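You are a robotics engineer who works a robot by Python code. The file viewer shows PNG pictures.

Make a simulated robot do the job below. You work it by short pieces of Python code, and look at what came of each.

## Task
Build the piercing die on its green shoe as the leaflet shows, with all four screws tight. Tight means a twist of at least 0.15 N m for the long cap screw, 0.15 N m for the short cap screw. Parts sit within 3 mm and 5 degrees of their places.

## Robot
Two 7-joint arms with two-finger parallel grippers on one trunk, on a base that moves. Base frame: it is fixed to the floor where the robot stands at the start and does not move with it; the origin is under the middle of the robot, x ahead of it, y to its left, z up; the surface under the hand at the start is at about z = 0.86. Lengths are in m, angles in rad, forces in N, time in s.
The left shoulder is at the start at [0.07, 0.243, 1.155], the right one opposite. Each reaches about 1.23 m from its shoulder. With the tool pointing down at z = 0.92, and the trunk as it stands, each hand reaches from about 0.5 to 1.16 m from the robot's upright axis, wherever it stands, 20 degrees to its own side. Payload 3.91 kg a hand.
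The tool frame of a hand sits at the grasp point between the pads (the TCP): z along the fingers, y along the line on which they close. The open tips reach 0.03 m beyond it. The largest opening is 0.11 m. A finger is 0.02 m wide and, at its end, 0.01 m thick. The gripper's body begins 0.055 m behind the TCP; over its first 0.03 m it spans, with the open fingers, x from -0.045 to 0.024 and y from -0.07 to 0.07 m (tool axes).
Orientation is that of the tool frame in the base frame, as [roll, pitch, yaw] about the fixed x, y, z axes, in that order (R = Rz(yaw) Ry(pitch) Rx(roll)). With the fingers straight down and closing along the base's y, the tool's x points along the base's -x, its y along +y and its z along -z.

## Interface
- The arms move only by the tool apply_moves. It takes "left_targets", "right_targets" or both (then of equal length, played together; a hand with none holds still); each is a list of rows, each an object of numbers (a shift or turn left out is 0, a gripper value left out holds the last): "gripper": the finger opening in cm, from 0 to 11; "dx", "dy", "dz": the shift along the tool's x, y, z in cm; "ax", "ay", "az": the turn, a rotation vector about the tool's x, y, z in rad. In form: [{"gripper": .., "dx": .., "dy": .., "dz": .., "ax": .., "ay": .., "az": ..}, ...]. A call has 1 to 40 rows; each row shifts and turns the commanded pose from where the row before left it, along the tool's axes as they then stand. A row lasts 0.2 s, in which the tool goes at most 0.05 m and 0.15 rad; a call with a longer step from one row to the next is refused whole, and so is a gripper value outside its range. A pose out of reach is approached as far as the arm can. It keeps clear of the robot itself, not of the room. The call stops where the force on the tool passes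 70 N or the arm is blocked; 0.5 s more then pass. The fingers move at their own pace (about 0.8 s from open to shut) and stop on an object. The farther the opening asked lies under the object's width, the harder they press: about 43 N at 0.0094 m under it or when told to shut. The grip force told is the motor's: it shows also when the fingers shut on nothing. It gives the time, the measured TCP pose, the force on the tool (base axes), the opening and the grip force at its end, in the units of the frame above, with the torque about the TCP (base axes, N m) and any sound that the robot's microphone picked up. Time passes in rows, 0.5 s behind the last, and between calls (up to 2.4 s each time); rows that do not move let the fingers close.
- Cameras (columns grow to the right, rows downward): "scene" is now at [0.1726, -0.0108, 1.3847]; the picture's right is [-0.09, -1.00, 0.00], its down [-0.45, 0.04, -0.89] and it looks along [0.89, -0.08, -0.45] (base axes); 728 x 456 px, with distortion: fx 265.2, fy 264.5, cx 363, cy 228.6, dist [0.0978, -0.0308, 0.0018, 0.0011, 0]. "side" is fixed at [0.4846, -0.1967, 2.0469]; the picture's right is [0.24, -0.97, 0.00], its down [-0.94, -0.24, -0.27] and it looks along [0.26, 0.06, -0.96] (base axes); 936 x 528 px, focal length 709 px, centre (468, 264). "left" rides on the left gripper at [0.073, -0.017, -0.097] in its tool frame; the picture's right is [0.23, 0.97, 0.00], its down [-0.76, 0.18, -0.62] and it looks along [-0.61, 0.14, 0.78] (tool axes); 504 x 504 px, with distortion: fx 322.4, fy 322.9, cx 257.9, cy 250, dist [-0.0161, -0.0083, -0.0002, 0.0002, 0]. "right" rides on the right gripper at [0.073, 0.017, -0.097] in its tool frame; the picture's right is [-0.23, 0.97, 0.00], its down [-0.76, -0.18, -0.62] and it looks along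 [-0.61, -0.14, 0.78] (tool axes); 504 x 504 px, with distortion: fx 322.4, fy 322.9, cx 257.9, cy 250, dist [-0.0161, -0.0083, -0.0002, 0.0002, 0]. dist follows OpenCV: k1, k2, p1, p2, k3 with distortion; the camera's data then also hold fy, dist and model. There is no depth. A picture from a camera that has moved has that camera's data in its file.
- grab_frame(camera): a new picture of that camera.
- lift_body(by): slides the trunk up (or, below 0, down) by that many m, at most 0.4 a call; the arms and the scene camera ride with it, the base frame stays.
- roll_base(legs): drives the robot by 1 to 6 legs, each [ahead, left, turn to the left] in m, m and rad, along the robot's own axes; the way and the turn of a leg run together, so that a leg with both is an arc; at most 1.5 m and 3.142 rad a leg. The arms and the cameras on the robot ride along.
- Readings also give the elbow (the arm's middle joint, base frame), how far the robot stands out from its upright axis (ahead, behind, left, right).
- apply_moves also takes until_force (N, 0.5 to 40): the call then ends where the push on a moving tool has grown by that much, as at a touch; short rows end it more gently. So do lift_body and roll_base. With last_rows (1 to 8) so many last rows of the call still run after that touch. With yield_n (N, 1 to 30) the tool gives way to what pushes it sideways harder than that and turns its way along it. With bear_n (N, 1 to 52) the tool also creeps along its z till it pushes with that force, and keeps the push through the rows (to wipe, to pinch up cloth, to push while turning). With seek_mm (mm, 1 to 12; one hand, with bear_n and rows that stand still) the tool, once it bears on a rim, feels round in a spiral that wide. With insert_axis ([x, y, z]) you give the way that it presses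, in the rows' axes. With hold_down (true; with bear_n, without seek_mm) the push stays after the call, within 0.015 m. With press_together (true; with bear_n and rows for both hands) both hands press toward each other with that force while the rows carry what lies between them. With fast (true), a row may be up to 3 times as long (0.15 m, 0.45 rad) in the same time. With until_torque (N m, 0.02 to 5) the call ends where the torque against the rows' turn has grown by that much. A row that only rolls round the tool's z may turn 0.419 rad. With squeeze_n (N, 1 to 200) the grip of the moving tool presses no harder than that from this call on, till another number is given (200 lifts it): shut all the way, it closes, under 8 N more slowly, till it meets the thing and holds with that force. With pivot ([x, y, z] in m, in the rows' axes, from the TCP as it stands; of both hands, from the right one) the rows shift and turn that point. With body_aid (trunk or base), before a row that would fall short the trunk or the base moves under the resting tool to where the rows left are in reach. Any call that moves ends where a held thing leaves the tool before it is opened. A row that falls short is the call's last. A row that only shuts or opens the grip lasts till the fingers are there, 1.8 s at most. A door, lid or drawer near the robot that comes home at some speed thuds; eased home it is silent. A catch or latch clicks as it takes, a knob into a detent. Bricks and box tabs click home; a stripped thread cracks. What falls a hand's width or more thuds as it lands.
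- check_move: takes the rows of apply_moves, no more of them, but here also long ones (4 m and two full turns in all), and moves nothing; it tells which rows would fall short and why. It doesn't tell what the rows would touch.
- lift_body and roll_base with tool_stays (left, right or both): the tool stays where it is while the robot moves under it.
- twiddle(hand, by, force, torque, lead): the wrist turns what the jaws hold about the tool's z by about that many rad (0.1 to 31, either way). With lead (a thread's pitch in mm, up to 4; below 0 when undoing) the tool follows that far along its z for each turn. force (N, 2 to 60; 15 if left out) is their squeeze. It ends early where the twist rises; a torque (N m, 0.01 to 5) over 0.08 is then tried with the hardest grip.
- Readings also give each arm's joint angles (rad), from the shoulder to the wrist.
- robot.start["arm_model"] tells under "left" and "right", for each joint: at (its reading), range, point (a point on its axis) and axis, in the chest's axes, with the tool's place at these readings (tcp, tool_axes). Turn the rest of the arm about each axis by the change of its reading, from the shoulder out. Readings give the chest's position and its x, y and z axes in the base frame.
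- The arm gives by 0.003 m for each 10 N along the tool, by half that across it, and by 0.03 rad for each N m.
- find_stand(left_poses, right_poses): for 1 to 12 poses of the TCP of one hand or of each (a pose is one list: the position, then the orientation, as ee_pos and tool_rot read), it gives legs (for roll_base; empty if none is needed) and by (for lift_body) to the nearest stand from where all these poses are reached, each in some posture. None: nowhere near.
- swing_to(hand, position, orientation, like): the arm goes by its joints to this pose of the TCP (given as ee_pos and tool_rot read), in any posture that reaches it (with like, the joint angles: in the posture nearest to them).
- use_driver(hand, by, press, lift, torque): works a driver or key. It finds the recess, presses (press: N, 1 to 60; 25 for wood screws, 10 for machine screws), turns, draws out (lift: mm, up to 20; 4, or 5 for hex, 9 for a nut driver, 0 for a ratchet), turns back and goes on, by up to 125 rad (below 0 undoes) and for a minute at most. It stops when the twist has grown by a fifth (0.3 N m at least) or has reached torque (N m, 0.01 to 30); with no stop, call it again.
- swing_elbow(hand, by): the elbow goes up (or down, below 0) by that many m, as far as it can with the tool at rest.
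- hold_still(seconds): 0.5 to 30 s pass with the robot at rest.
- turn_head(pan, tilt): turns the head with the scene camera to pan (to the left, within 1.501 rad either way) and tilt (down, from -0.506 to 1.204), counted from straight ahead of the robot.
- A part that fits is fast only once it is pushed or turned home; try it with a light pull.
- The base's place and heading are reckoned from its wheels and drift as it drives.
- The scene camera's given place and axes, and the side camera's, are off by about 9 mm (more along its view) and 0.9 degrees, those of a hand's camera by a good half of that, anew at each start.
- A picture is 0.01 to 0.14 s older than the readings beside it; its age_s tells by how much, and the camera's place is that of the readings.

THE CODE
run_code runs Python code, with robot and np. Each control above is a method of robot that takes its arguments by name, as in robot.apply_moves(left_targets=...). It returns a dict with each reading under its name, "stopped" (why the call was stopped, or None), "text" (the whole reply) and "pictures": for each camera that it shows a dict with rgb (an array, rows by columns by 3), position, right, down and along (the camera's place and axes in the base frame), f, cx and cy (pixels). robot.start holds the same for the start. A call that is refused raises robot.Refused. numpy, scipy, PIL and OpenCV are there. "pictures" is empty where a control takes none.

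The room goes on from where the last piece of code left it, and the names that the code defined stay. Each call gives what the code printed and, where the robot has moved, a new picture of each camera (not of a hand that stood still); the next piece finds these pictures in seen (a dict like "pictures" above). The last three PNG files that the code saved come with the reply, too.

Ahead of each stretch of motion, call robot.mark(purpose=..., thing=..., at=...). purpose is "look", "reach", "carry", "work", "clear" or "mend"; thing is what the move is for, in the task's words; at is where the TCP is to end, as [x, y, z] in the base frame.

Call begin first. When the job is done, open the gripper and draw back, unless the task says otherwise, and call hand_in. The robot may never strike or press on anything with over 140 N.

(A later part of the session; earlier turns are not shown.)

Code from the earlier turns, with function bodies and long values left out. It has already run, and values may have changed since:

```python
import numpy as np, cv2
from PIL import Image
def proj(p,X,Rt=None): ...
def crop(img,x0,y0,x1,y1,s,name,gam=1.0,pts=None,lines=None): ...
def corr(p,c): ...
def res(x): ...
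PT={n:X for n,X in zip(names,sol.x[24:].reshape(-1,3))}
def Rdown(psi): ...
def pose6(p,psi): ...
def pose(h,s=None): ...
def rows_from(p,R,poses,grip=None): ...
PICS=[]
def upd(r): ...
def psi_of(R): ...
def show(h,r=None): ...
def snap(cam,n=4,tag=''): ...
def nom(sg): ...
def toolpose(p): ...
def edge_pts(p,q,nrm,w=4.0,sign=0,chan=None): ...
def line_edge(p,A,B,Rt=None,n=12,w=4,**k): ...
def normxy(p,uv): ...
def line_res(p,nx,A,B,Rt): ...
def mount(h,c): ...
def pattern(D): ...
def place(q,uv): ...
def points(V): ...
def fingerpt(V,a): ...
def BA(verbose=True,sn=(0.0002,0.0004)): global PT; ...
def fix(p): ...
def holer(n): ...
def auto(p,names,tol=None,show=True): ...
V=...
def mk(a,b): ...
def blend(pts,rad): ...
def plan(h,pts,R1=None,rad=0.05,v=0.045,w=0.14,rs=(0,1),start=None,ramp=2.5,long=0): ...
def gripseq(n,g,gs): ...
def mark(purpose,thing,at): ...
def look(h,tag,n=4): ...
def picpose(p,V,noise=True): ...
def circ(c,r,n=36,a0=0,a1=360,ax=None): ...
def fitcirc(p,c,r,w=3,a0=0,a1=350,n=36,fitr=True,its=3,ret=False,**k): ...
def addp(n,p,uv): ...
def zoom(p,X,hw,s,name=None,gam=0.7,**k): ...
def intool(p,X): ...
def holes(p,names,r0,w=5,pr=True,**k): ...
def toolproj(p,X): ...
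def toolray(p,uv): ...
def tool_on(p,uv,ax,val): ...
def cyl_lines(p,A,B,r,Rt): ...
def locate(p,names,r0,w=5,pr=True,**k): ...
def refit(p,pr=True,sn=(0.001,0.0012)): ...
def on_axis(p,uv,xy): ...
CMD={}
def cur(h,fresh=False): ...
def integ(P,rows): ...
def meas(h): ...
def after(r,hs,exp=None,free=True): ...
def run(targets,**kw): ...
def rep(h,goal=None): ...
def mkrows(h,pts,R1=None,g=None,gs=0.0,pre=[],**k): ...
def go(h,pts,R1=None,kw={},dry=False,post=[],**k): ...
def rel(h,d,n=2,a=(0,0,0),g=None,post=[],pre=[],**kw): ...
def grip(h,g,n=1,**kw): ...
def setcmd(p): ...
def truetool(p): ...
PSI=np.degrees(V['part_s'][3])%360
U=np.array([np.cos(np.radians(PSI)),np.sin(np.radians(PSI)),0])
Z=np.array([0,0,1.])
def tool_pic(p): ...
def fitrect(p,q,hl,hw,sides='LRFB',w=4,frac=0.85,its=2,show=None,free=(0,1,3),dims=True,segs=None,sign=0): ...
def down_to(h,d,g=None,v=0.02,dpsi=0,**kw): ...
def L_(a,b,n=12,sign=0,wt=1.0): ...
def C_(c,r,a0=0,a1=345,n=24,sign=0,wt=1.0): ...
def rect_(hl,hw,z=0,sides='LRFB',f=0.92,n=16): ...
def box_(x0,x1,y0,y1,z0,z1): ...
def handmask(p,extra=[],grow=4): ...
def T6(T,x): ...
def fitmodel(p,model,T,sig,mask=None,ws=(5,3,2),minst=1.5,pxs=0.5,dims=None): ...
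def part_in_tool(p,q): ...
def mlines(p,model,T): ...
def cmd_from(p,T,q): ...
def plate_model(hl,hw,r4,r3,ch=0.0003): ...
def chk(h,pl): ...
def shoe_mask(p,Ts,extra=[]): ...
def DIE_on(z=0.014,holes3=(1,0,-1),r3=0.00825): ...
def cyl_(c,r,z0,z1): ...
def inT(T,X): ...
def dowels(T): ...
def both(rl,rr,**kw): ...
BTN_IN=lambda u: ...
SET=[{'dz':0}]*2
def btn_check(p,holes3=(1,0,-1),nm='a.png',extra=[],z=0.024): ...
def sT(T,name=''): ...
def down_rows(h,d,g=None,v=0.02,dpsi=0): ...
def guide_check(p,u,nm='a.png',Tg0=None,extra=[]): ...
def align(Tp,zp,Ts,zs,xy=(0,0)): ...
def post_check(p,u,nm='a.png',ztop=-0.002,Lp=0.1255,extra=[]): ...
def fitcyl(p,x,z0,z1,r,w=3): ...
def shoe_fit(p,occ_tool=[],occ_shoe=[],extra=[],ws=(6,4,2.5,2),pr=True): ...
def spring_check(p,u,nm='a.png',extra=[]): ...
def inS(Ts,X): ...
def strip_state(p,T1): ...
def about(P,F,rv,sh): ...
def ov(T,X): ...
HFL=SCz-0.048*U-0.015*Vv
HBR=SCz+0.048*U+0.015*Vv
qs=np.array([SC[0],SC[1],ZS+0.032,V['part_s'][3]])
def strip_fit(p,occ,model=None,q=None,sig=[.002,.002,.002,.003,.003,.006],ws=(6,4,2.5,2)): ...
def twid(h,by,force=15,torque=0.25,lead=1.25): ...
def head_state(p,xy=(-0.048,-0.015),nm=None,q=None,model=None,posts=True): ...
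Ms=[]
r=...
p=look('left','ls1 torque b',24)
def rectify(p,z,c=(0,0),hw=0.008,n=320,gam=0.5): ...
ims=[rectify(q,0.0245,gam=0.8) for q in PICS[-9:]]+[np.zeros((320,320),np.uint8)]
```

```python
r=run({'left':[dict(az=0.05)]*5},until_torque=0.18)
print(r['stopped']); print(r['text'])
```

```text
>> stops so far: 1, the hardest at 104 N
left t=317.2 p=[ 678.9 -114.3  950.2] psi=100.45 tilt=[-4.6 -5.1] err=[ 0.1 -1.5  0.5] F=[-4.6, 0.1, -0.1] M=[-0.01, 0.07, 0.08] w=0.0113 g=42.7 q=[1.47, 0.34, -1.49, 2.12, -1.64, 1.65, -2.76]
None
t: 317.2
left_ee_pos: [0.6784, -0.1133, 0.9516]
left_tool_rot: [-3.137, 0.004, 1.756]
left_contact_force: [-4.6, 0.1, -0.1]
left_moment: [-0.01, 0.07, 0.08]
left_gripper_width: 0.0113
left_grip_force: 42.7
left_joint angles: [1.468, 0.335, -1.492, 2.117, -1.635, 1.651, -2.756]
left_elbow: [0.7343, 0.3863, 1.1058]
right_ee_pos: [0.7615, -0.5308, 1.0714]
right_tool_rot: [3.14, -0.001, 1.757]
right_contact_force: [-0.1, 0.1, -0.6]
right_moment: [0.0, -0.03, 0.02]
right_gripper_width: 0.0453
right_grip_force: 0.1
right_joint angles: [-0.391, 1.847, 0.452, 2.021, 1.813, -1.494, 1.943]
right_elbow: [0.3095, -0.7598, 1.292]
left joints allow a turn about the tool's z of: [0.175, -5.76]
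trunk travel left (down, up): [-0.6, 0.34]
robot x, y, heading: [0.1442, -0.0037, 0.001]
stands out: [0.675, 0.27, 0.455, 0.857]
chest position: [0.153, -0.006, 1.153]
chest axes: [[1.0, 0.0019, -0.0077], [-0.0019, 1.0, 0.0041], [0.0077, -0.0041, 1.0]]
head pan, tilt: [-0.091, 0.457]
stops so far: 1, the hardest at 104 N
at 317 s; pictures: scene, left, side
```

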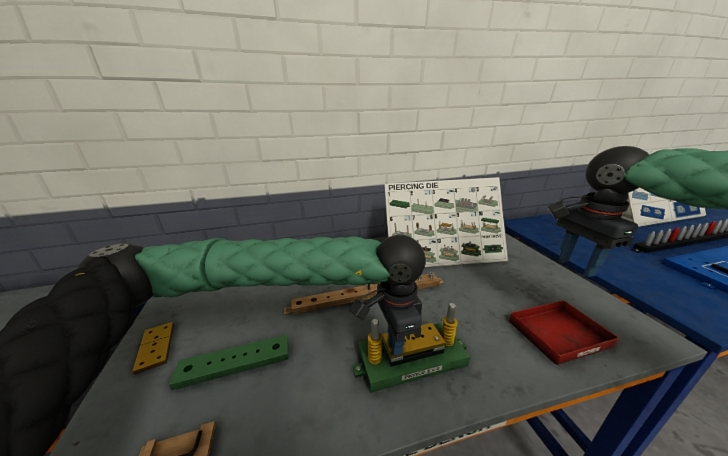

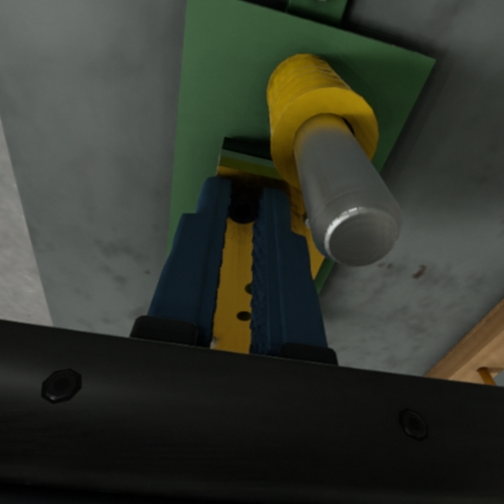

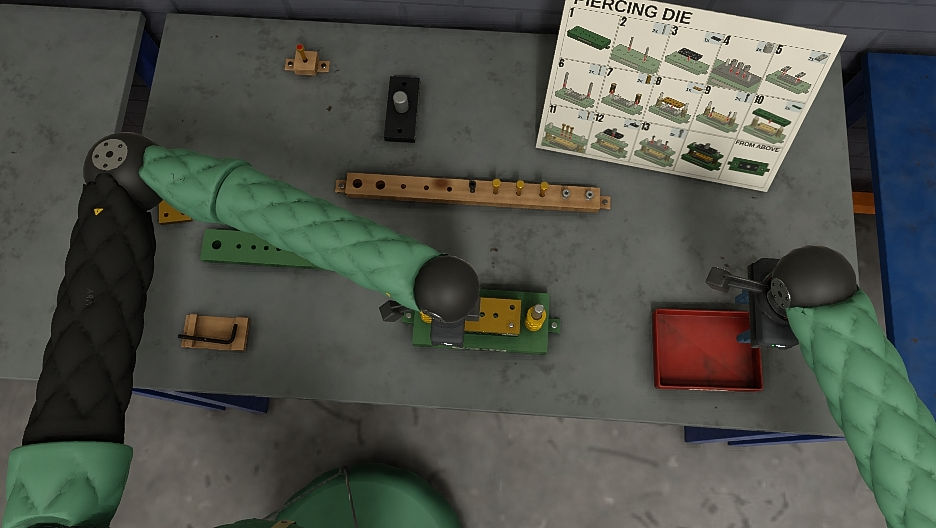

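```python
def avgf(h,n):
    a=np.mean([robot.grab_frame(camera=h)['pictures'][h]['rgb'].astype(float) for i in range(n)],0); return a
p=look('left','ls1 torque c',4); p['rgbf']=avgf('left',40); pf=dict(p,rgb=p['rgbf'])
print(p['rgbf'][205:216,236:250].mean(2).round(1))
ims=[rectify(q,0.0245,gam=0.8,n=480) for q in (PICS[90],PICS[92],pf)]
Image.fromarray(np.hstack(ims)).save('a.png')
q=PICS[84]; 
Image.fromarray(np.hstack([crop(PICS[i]['rgb'],x-24,y-24,x+24,y+24,12,None,0.45) for i,x,y in((83,305,112),(84,312,126),(90,243,209))])).save('b.png')
```

```text
[[3.7 2.8 1.2 0.7 0.7 0.7 0.7 0.9 0.7 0.8 1.  1.  1.5 2.5]
 [1.9 1.  0.7 0.4 0.4 0.7 0.7 0.9 0.8 0.9 0.8 1.  0.8 1.5]
 [1.  0.5 0.5 0.2 0.2 0.2 0.5 0.8 0.9 0.8 1.  0.7 1.  1. ]
 [0.6 0.2 0.3 0.4 0.4 0.4 0.4 0.5 0.8 0.9 0.8 0.8 0.6 1.1]
 [0.3 0.3 0.3 0.2 0.3 0.1 0.2 0.4 0.5 0.7 0.5 0.3 0.6 1.1]
 [0.2 0.3 0.4 0.3 0.4 0.2 0.2 0.5 0.4 0.4 0.6 0.3 0.4 1.1]
 [0.2 0.2 0.3 0.2 0.2 0.3 0.4 0.7 0.7 0.7 0.7 0.6 0.7 1.1]
 [0.2 0.4 0.2 0.3 0.4 0.3 0.5 0.8 1.  0.9 0.8 0.7 1.  1.3]
 [0.3 0.2 0.3 0.2 0.2 0.3 0.9 0.8 0.8 0.8 1.  0.8 0.8 1.2]
 [0.6 0.3 0.3 0.2 0.3 0.4 0.8 0.9 0.8 0.8 0.7 0.8 1.  2.1]
 [0.8 0.6 0.4 0.2 0.4 0.5 0.7 1.  1.  1.3 1.  0.9 1.5 2.7]]
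at 317 s; pictures: a.png, b.png
```

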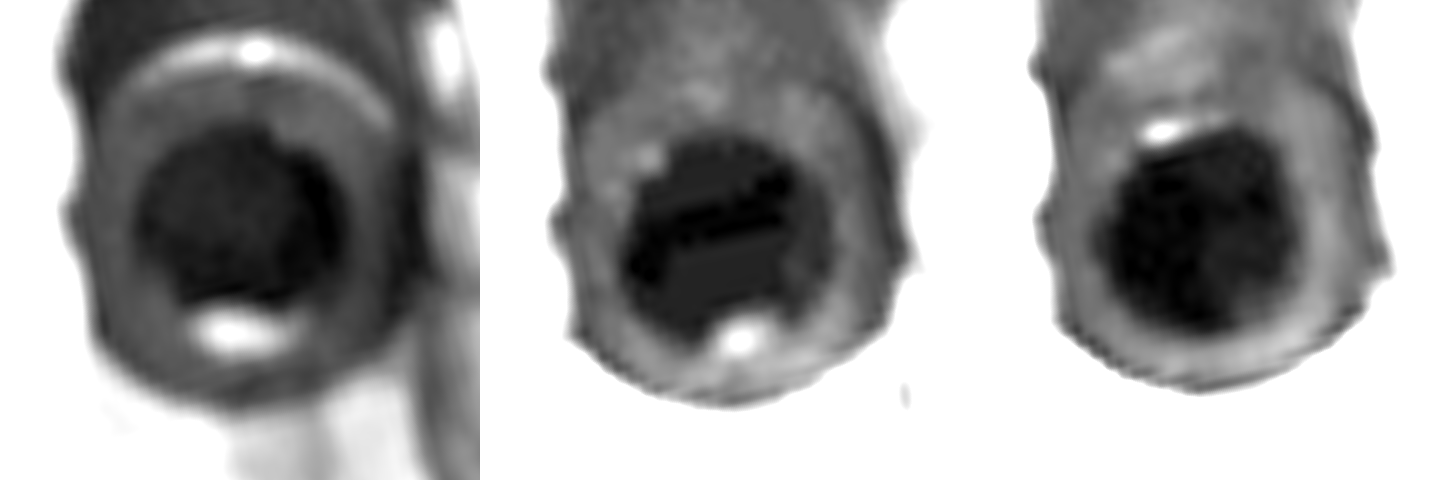

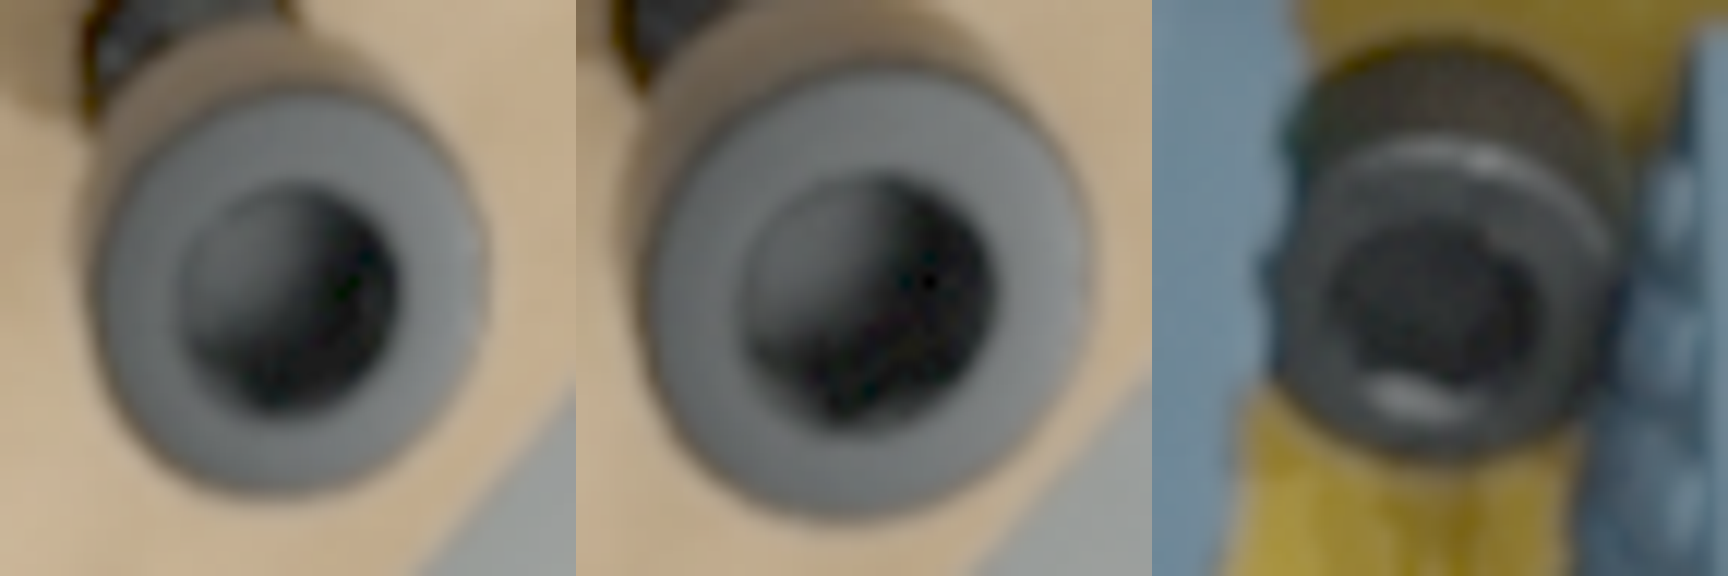

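```python
s=fix(snap('side',8)); sc=fix(snap('scene',8))
K0=np.array([0.57,0.28,0.88])
a=zoom(s,K0,(55,35),12,None,0.6); print(proj(s,K0)); Image.fromarray(a).save('a.png')
ims=[]
for q in PICS:
    if 'cam' in q and q['cam']!='side' and 'rgb' in q:
        try:
            Rt=picpose(q,V); Xc=(K0-Rt[1])@Rt[0]; uv=proj(q,K0,Rt)[0]; H,W=q['rgb'].shape[:2]
            if Xc[2]>0 and -20<uv[0]<W+20 and -20<uv[1]<H+20: print(q['id'],q['cam'],q.get('tag'),np.round(uv),round(np.linalg.norm(Xc),3))
        except Exception as e: pass
```

```text
[[208.3973 330.9882]]
2 scene roll [168. 449.] 0.653
5 scene None [209. 363.] 0.729
8 left pre dow2 [391. 421.] 0.542
9 left at dow2 [413. 472.] 0.518
10 left held dow2 [412. 470.] 0.519
11 left dow2 over BL [235. 446.] 0.508
12 scene dow2 over BL [167. 449.] 0.654
13 left dow2 close [233. 453.] 0.505
14 left dow2 in [232. 473.] 0.497
15 left dow2 pressed [232. 479.] 0.497
16 left at dow1 [424. 457.] 0.489
17 left held dow1 [430. 460.] 0.487
18 left dow1 over FR [204. 469.] 0.594
19 left dow1 in [200. 494.] 0.587
22 left die over shoe [219. 465.] 0.548
23 left die down [216. 499.] 0.538
24 left pre bM [407. 504.] 0.637
26 left bM over 2 [218. 475.] 0.545
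27 left bM in [216. 483.] 0.544
28 left bM in 2 [216. 485.] 0.543
29 left bM in 3 [216. 490.] 0.541
30 left bM released [217. 489.] 0.541
35 left bF over 1 [217. 474.] 0.526
37 left bF close [217. 476.] 0.521
39 left bF close2 [217. 478.] 0.52
40 left bF in [216. 479.] 0.521
41 left bF in 3 [216. 486.] 0.52
42 left bF released [216. 484.] 0.52
50 left gL over dowel [455. 275.] 0.36
52 left gL over dowel [225. 453.] 0.504
53 left gL down [220. 476.] 0.495
54 left gL released [220. 475.] 0.496
55 left pre post2 [411. 358.] 0.503
59 left at post2 [430. 402.] 0.475
61 left held post2 [430. 402.] 0.475
62 left post over PR [212. 446.] 0.651
63 scene post over PR [166. 449.] 0.655
64 left post in [210. 467.] 0.639
65 left at post1 [449. 384.] 0.449
66 left post over PL [231. 398.] 0.492
67 left post2 in [228. 419.] 0.478
69 left pre sprL [414.  80.] 0.206
72 left at sprL [464. 105.] 0.155
73 left spring L over post [232. 366.] 0.516
76 scene  [166. 450.] 0.656
78 left stripper over dowels [217. 468.] 0.548
79 left stripper cocked [218. 476.] 0.546
80 left stripper 2 [216. 477.] 0.545
81 left stripper 3 [218. 452.] 0.551
82 left stripper 4 [218. 443.] 0.554
83 left over ls1 [249. 478.] 0.565
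84 left ls1 gripped [250. 493.] 0.559
85 left ls1 over FL [ 86. 403.] 0.513
86 left ls1 in FL [ 87. 409.] 0.507
87 left ls1 in FL 2 [ 73. 437.] 0.494
95 scene  [167. 448.] 0.656
at 317 s; pictures: a.png
```

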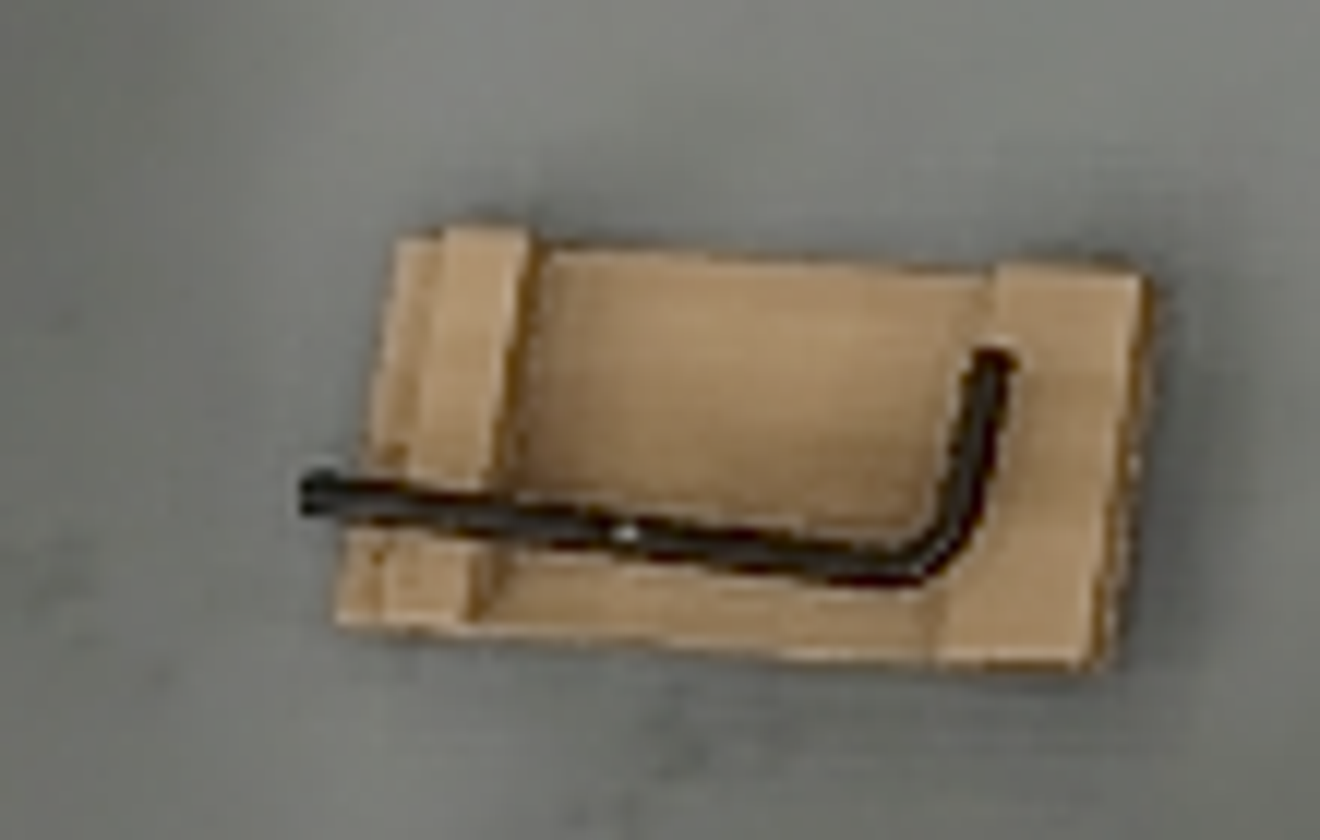

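```python
a=crop(PICS[69]['rgb'],300,0,504,204,4.5,None,0.6); b=crop(PICS[72]['rgb'],300,20,504,224,4.5,None,0.6)
Image.fromarray(np.hstack([a,b])).save('a.png')
Image.fromarray(np.hstack([crop(PICS[5]['rgb'],160,325,260,400,9,None,0.6),crop(PICS[50]['rgb'],404,237,504,312,9,None,0.6)])).save('b.png')
L=[q for q in PICS[:8]]; print([(q.get('id'),q.get('cam'),q.get('tag'),q.get('pre')) for q in L])
Image.fromarray(crop(s['rgb'],535,0,850,195,5,None,0.9)).save('c.png')
```

```text
[(0, 'left', 'roll', None), (1, 'right', 'roll', None), (2, 'scene', 'roll', None), (3, 'side', 'roll', None), (4, 'side', None, True), (5, 'scene', None, True), (6, 'left', None, True), (7, 'right', None, True)]
at 317 s; pictures: a.png, b.png, c.png
```

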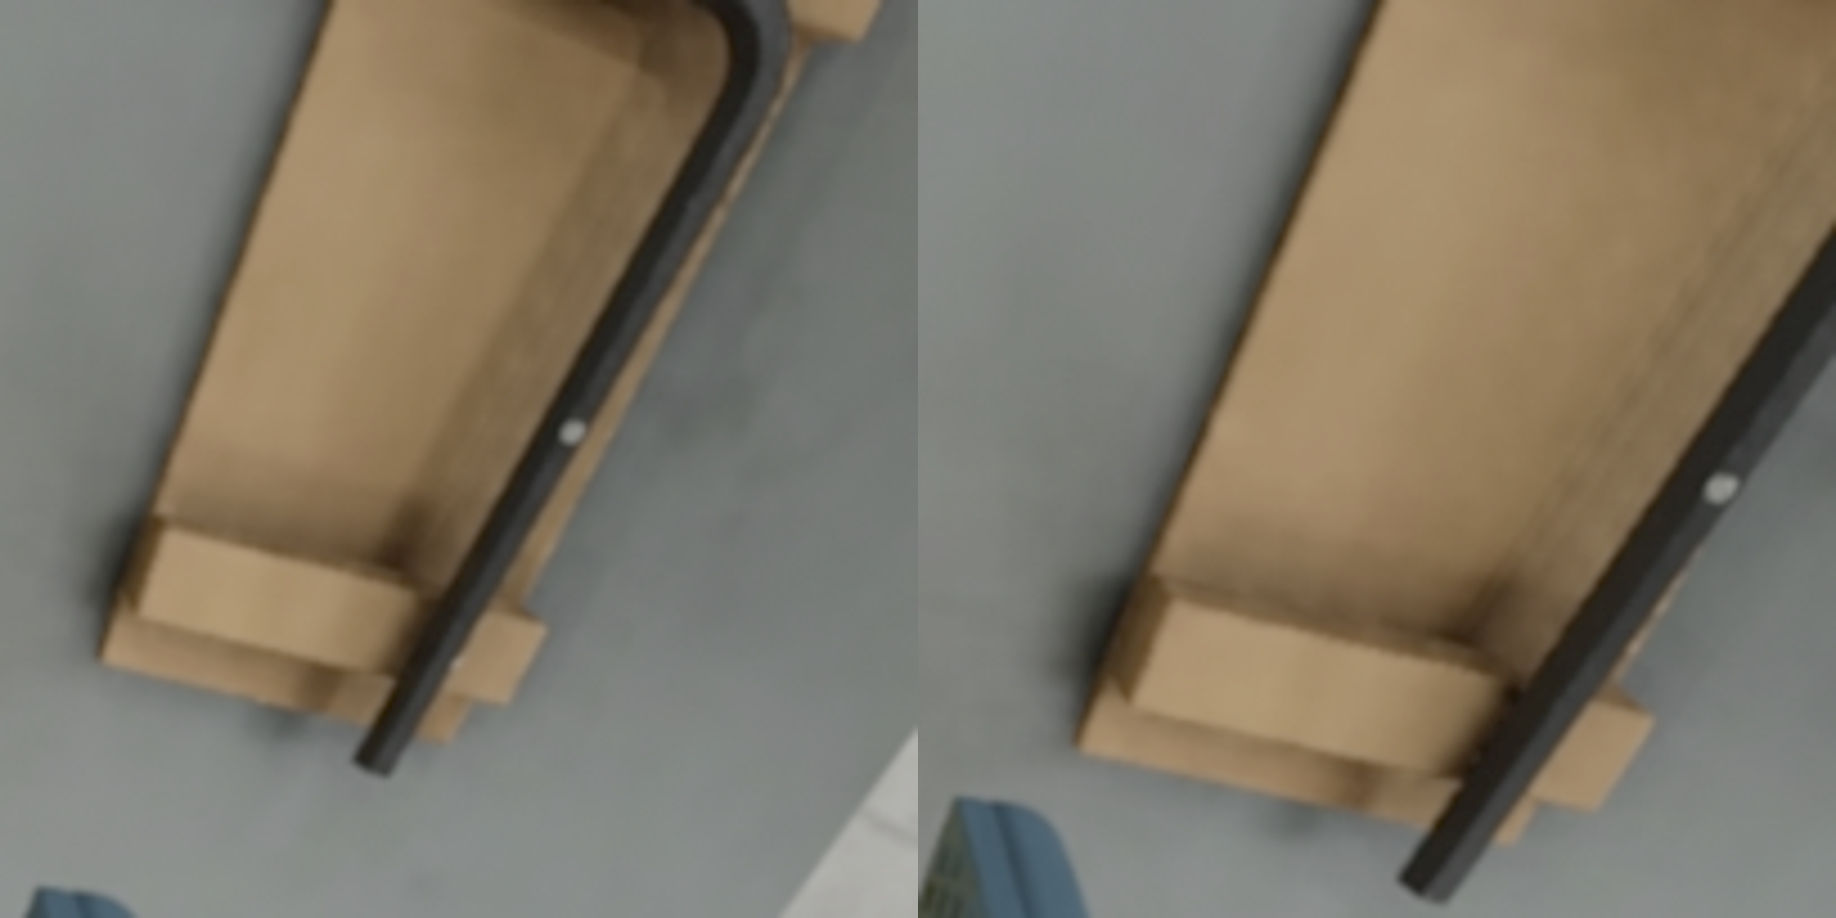

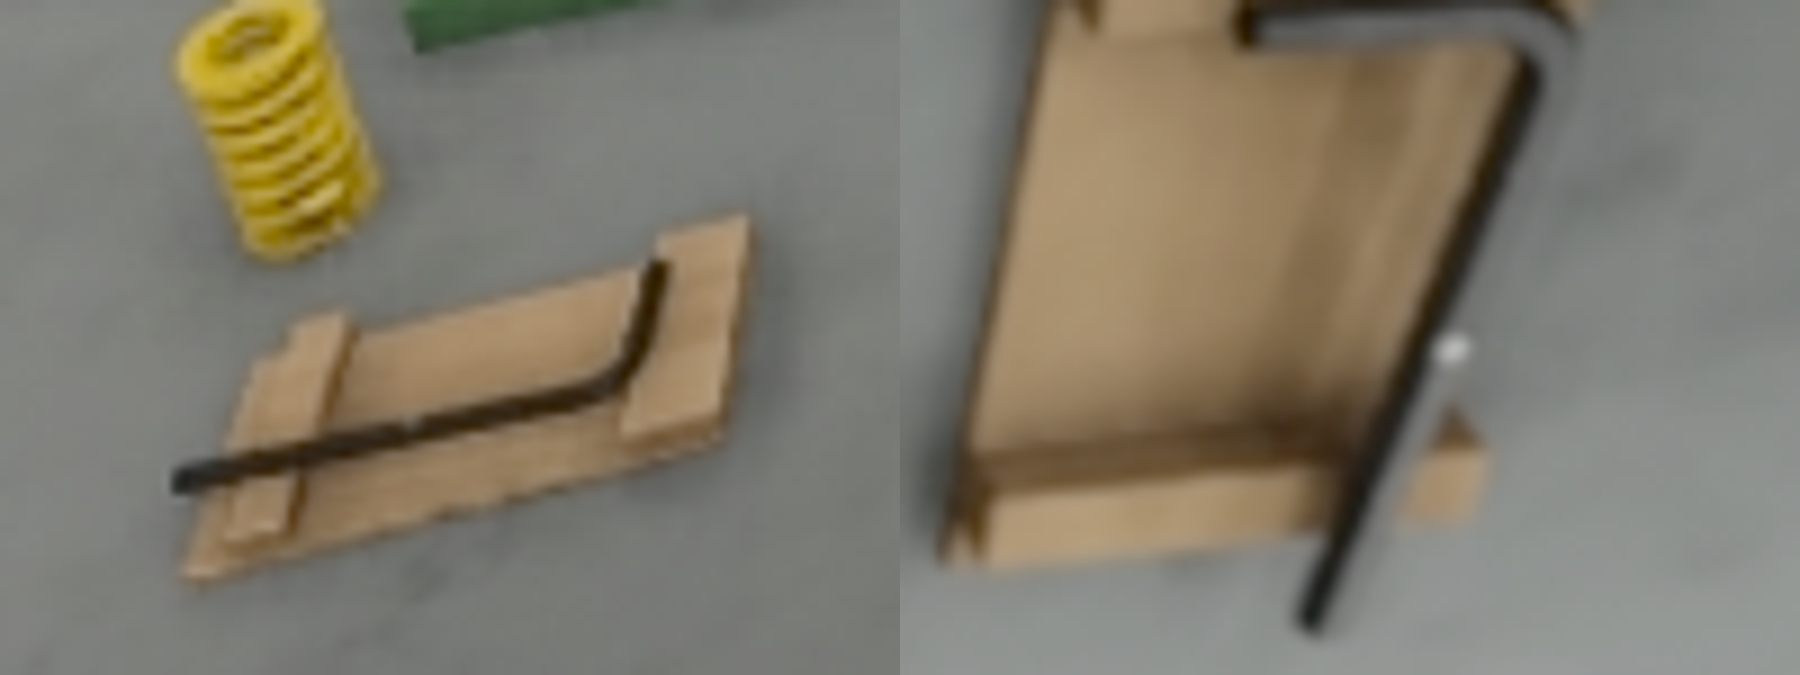

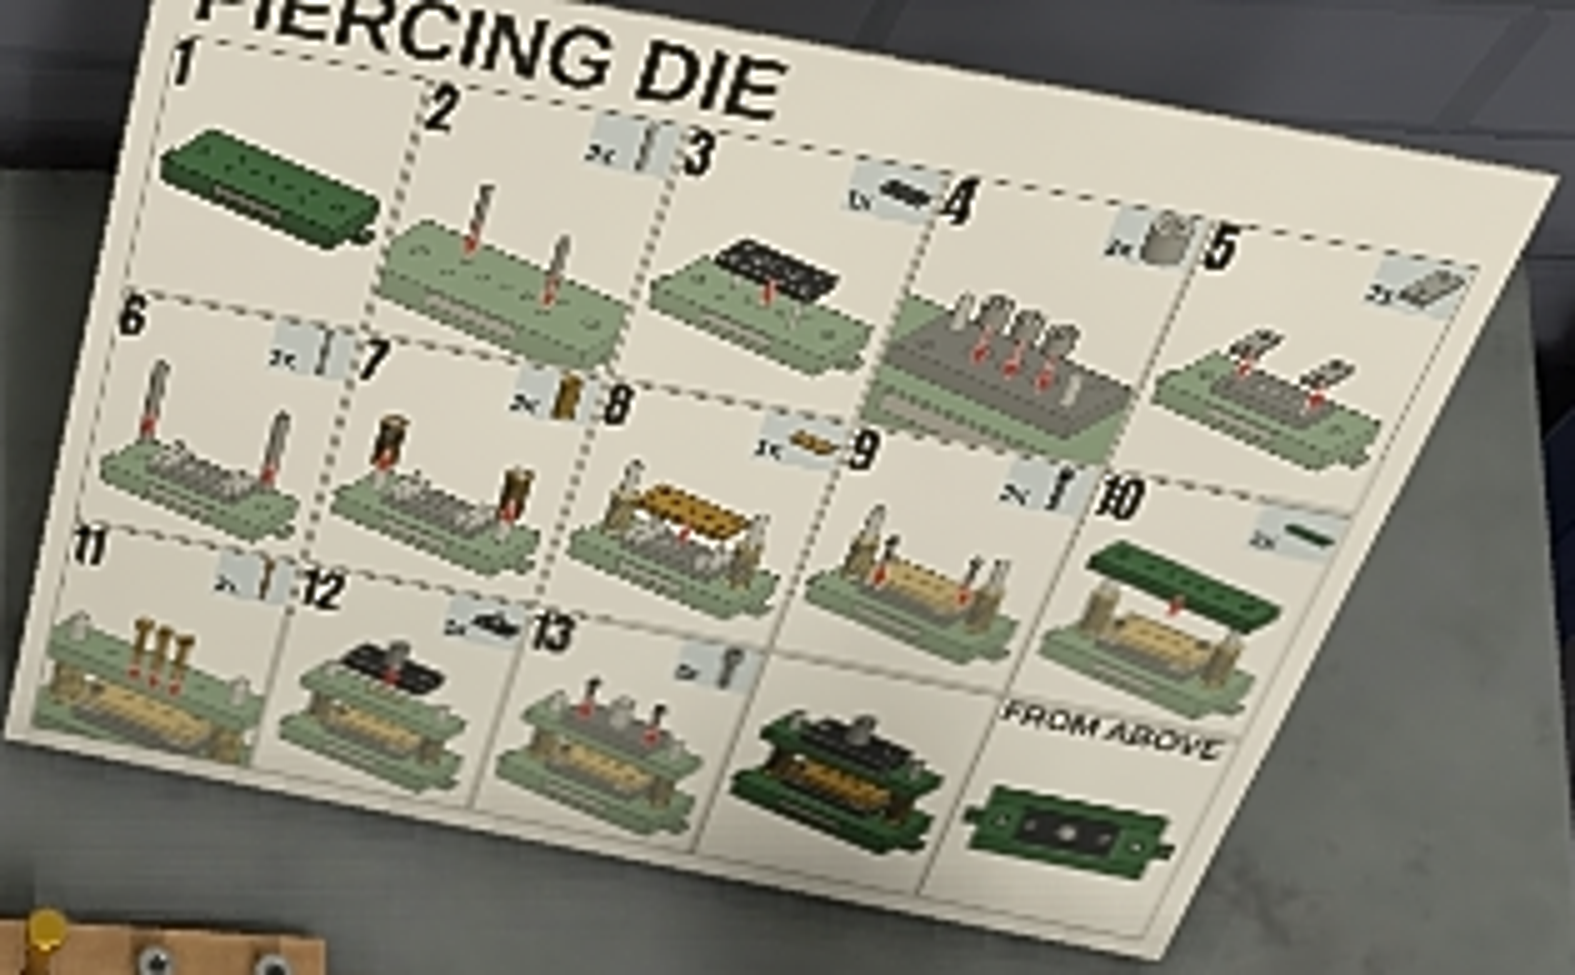

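```python
mark('clear','long cap screw',HFL+0.10*Z)
r=grip('left',2.6)
CMD['left']=(np.r_[HFL[:2],CMD['left'][0][2]],Rdown(psi_of(meas('left')[1])))
p0,R0=cur('left')
PT['ls2']=np.array([0.9222,-0.0866,0.9097])
T=PT['ls2']+(0.024+0.018)*Z
mark('reach','second long cap screw',PT['ls2']+0.024*Z)
a=np.array([p0[0],p0[1],1.0]); b=np.array([T[0],T[1],0.995])
r=go('left',[a,b,T],PSI,rad=[0.03,0.035],rs=(0.02,0.93),long=-1,w=0.148,post=SET)
p=look('left','over ls2')
pg=dict(p,rgb=255*(p['rgb']/255.)**0.6)
c,r_,e,ep=fitcirc(pg,PT['ls2'],0.0064,w=4,ret=True,a0=PSI+90,a1=PSI+270,n=24); print(np.round(c*1000,2),'dia',round(r_*2000,2),round(e,2),'tool',np.round(intool(p,c)*1000,2))
c3,r3,e,ep3=fitcirc(pg,np.array([c[0],c[1],0.881]),0.0045,w=3,ret=True,a0=PSI-80,a1=PSI+80,n=14); print(' rack hole',np.round(c3*1000,2),round(r3*2000,2),round(e,2),np.round(intool(p,c3)*1000,2))
crop(p['rgb'],180,110,310,250,6,'a.png',0.55,pts=np.vstack([ep,ep3]));
```

```text
>> left_mean force: [-0.48, -0.52, 0.47] | right_mean force: [0.24, -0.32, 0.05] | stops so far: 1, the hardest at 104 N
left t=318.6 p=[ 678.9 -112.7  950.3] psi=100.45 tilt=[-5.3 -4.9] err=[0.1 0.1 0.5] F=[0.3, -1.1, -0.8] M=[0.01, 0.01, 0.0] w=0.0263 g=0.0 q=[1.47, 0.34, -1.49, 2.12, -1.64, 1.65, -2.76]
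  >> left_mean force: [-0.03, -0.34, -0.37] | right_mean force: [-0.1, 0.21, -0.22] | stops so far: 1, the hardest at 104 N
left t=324.1 p=[923.2 -88.3 952.3] psi=280.12 tilt=[ 0.6 -1.4] err=[ 1.  -1.7  0.6] F=[0.0, -0.2, 0.5] M=[-0.01, 0.01, 0.01] w=0.0263 g=0.0 q=[1.47, 0.33, -1.45, 1.62, -1.67, 1.66, -0.11]
[922.37 -87.03 909.7 ] dia 12.43 0.02 tool [-1.42  0.61 42.58]
 rack hole [922.57 -88.02 881.  ] 8.96 0.04 [-0.45  0.59 71.28]
at 324 s; pictures: scene, left, side, a.png
```

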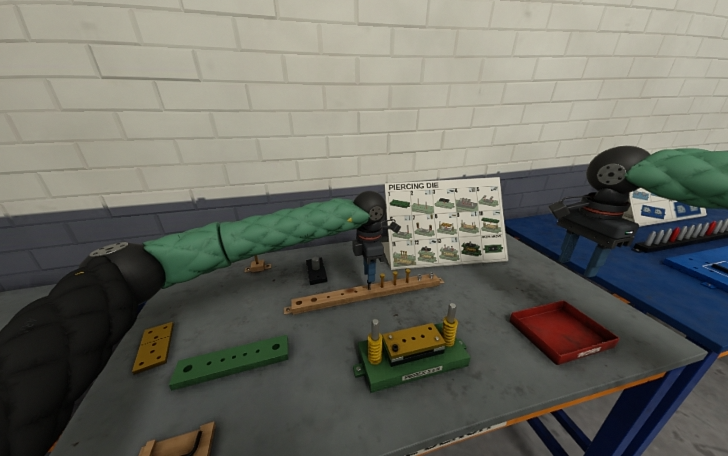

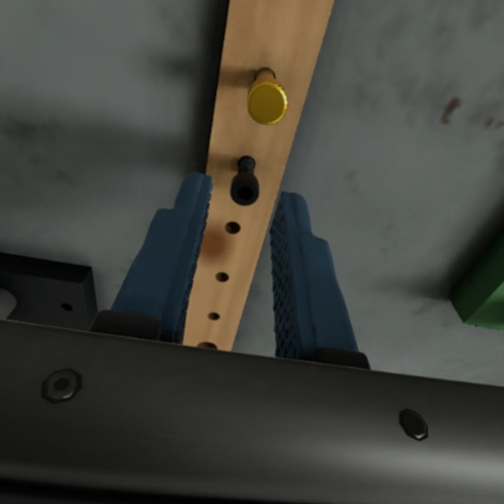

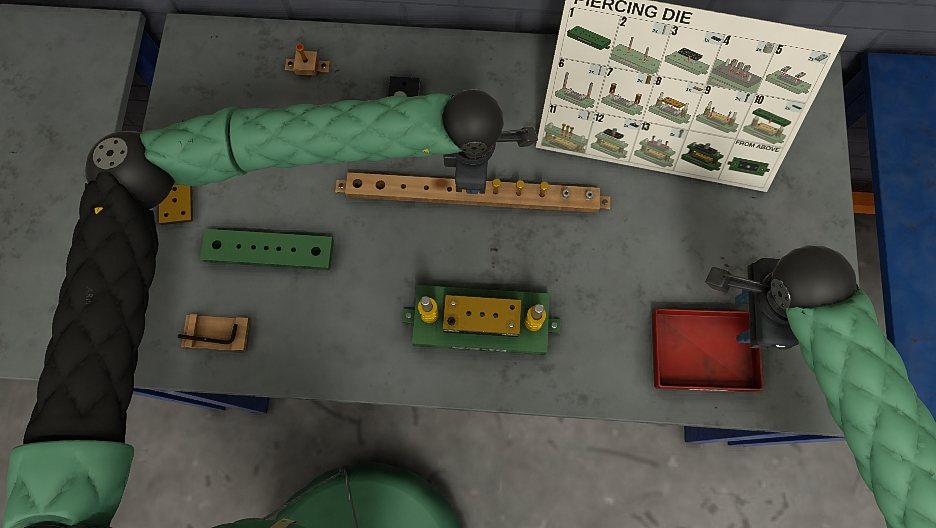

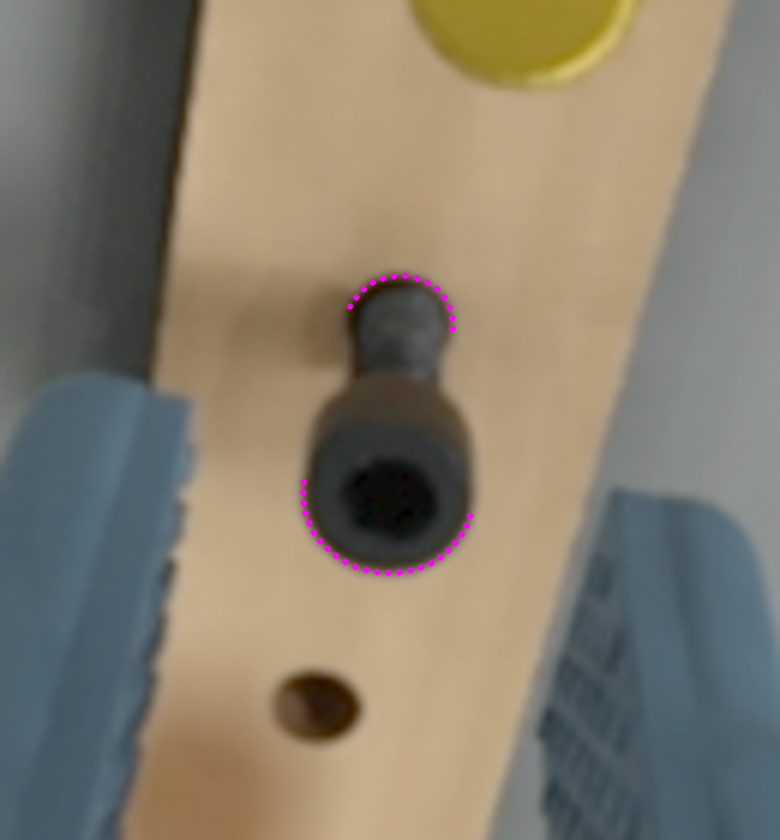

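```python
r=down_to('left',[-0.0003,0.0002,0.018],g=0)
p=look('left','ls2 gripped')
def screw_in_hand(p,z=0.024):
    tp=tool_pic(dict(p,rgb=255*(p['rgb']/255.)**0.5))
    c1,r_,er,e5=fitcirc(tp,np.array([0,0,z]),0.0063,w=3,a0=130,a1=230,n=10,fitr=False,ret=True); print('head top',np.round(c1*1000,2),round(er,2)); return c1,e5
c1,e5=screw_in_hand(p)
c3,r3,er,e6=fitcirc(tool_pic(p),np.array([0,0,0.053]),0.0046,w=3,a0=-80,a1=80,n=14,ret=True); print('rack hole at grip',np.round(c3*1000,2),r3*2000,er)
crop(p['rgb'],190,120,300,260,6,'a.png',0.5,pts=np.vstack([e5,e6]));
```

```text
>> left_mean force: [-0.36, -0.09, -0.3] | right_mean force: [-0.08, 0.24, -0.05] | stops so far: 1, the hardest at 104 N
left t=325.7 p=[923.5 -87.8 934.4] psi=280.07 tilt=[-1.1 -2.1] err=[ 1.2 -0.8  0.5] F=[-0.1, -0.3, -0.2] M=[0.01, -0.03, -0.05] w=0.012 g=42.9 q=[1.45, 0.33, -1.46, 1.62, -1.68, 1.64, -0.12]
head top [-1.01  0.07 24.  ] 0.08
rack hole at grip [-0.07  0.43 53.  ] 8.956646313239466 0.019962598902799236
at 326 s; pictures: scene, left, side, a.png
```

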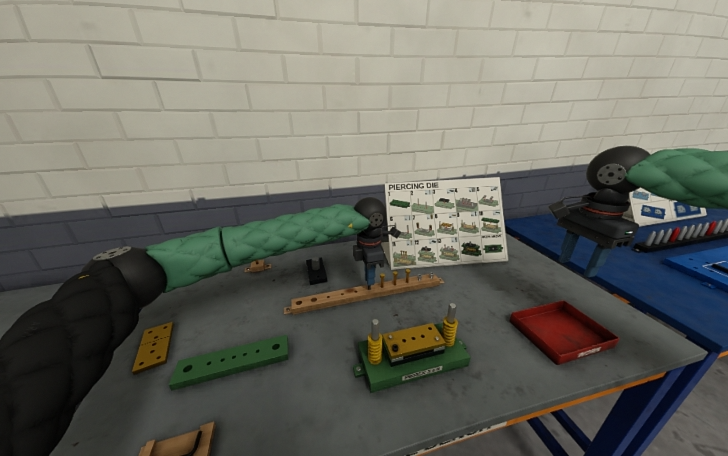

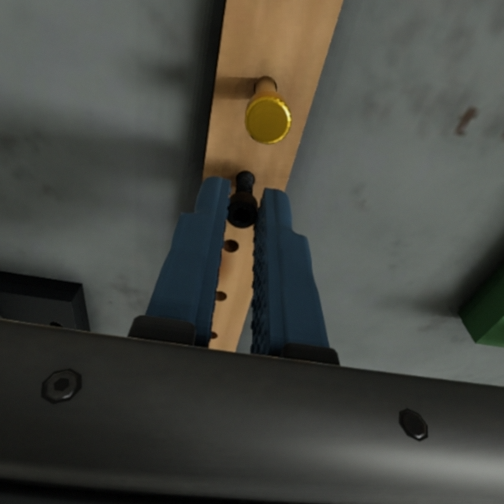

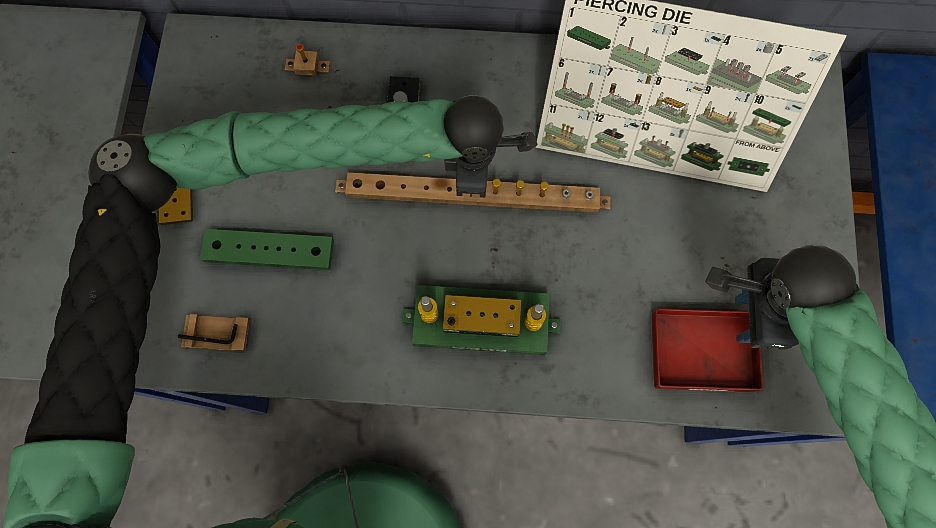

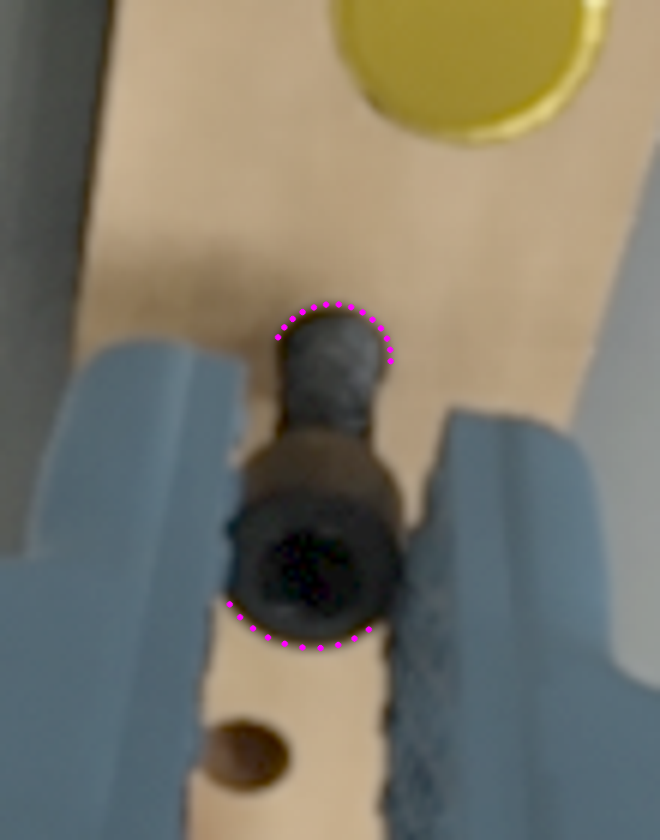

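```python
p0=cur('left')[0]
T=HBR+(0.032+0.008+0.072)*Z+0.0013*U
mark('carry','second long cap screw',HBR+0.070*Z)
a=np.array([p0[0],p0[1],1.025]); b=np.array([T[0],T[1],1.025])
r=go('left',[a,b,T],PSI,rad=[0.05,0.025],post=SET)
p=look('left','ls2 over BR')
def tip_check(p,xy,ztip=0.0715,rs=0.00375,occ=[],model=None,q=None,rh=0.004):
    T,e=strip_fit(p,[cyl_((-0.001,0),rs+0.001,0.03,ztip+0.001),cyl_((0,0),0.008,0.023,0.033)]+occ,model=model,q=q)
    hole=inT(T,np.array([*xy,0])); print('hole',np.round(hole*1000,2))
    tp=tool_pic(dict(p,rgb=255*(p['rgb']/255.)**0.5))
    y,e2=fitcyl(p,-0.001,0.046,ztip-0.008,rs,w=3)
    c2,r_,er,e6=fitcirc(tp,np.array([-0.001,y[1],ztip-0.001]),rs-0.0001,w=3,a0=-60,a1=60,n=10,fitr=False,ret=True); print('tip',np.round(c2*1000,2),round(er,2))
    a=crop(p['rgb'],120,20,420,280,3.5,None,0.7,pts=e); b=crop(p['rgb'],215,135,280,226,10,None,0.5,pts=np.vstack([e2,e6]),lines=[toolproj(p,circ(hole,rh))])
    Image.fromarray(np.hstack([a,b])).save('a.png'); return T,hole,c2
Tst,hole,tip=tip_check(p,(0.048,0.015))
print('commanded-based hole',np.round((HBR+0.032*Z-T)@Rdown(PSI)*1000,2))
```

```text
>> left_mean force: [0.06, -0.2, -0.35] | right_mean force: [0.35, 0.13, 0.37] | stops so far: 1, the hardest at 104 N
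left t=328.3 p=[ 725.8 -205.8  998.9] psi=280.11 tilt=[ 0.7 -1.9] err=[ 0.2 -2.9  1.8] F=[0.1, 0.1, -0.2] M=[0.03, 0.0, -0.02] w=0.012 g=42.7 q=[1.52, 0.17, -1.44, 1.89, -1.59, 1.69, 0.33]
prior t [-52.32  14.95  81.69] rot(mrad) [-0.4 -2.  -2.9]
fit t [-50.    14.79  79.73] rot(mrad) [-1.   0.3 -6.6]
[(0, 6, -0.09), (1, 12, 0.04), (2, 10, -0.18), (3, 5, -0.33), (5, 6, -0.06), (6, 14, 0.05)]
hole [-2.1  -0.52 79.73]
cyl y0,y1,dia [0.38 0.61 7.43] med 0.1
tip [-1.48  0.81 70.5 ] 0.16
commanded-based hole [-1.3  0.  80. ]
at 328 s; pictures: scene, left, side, a.png
```

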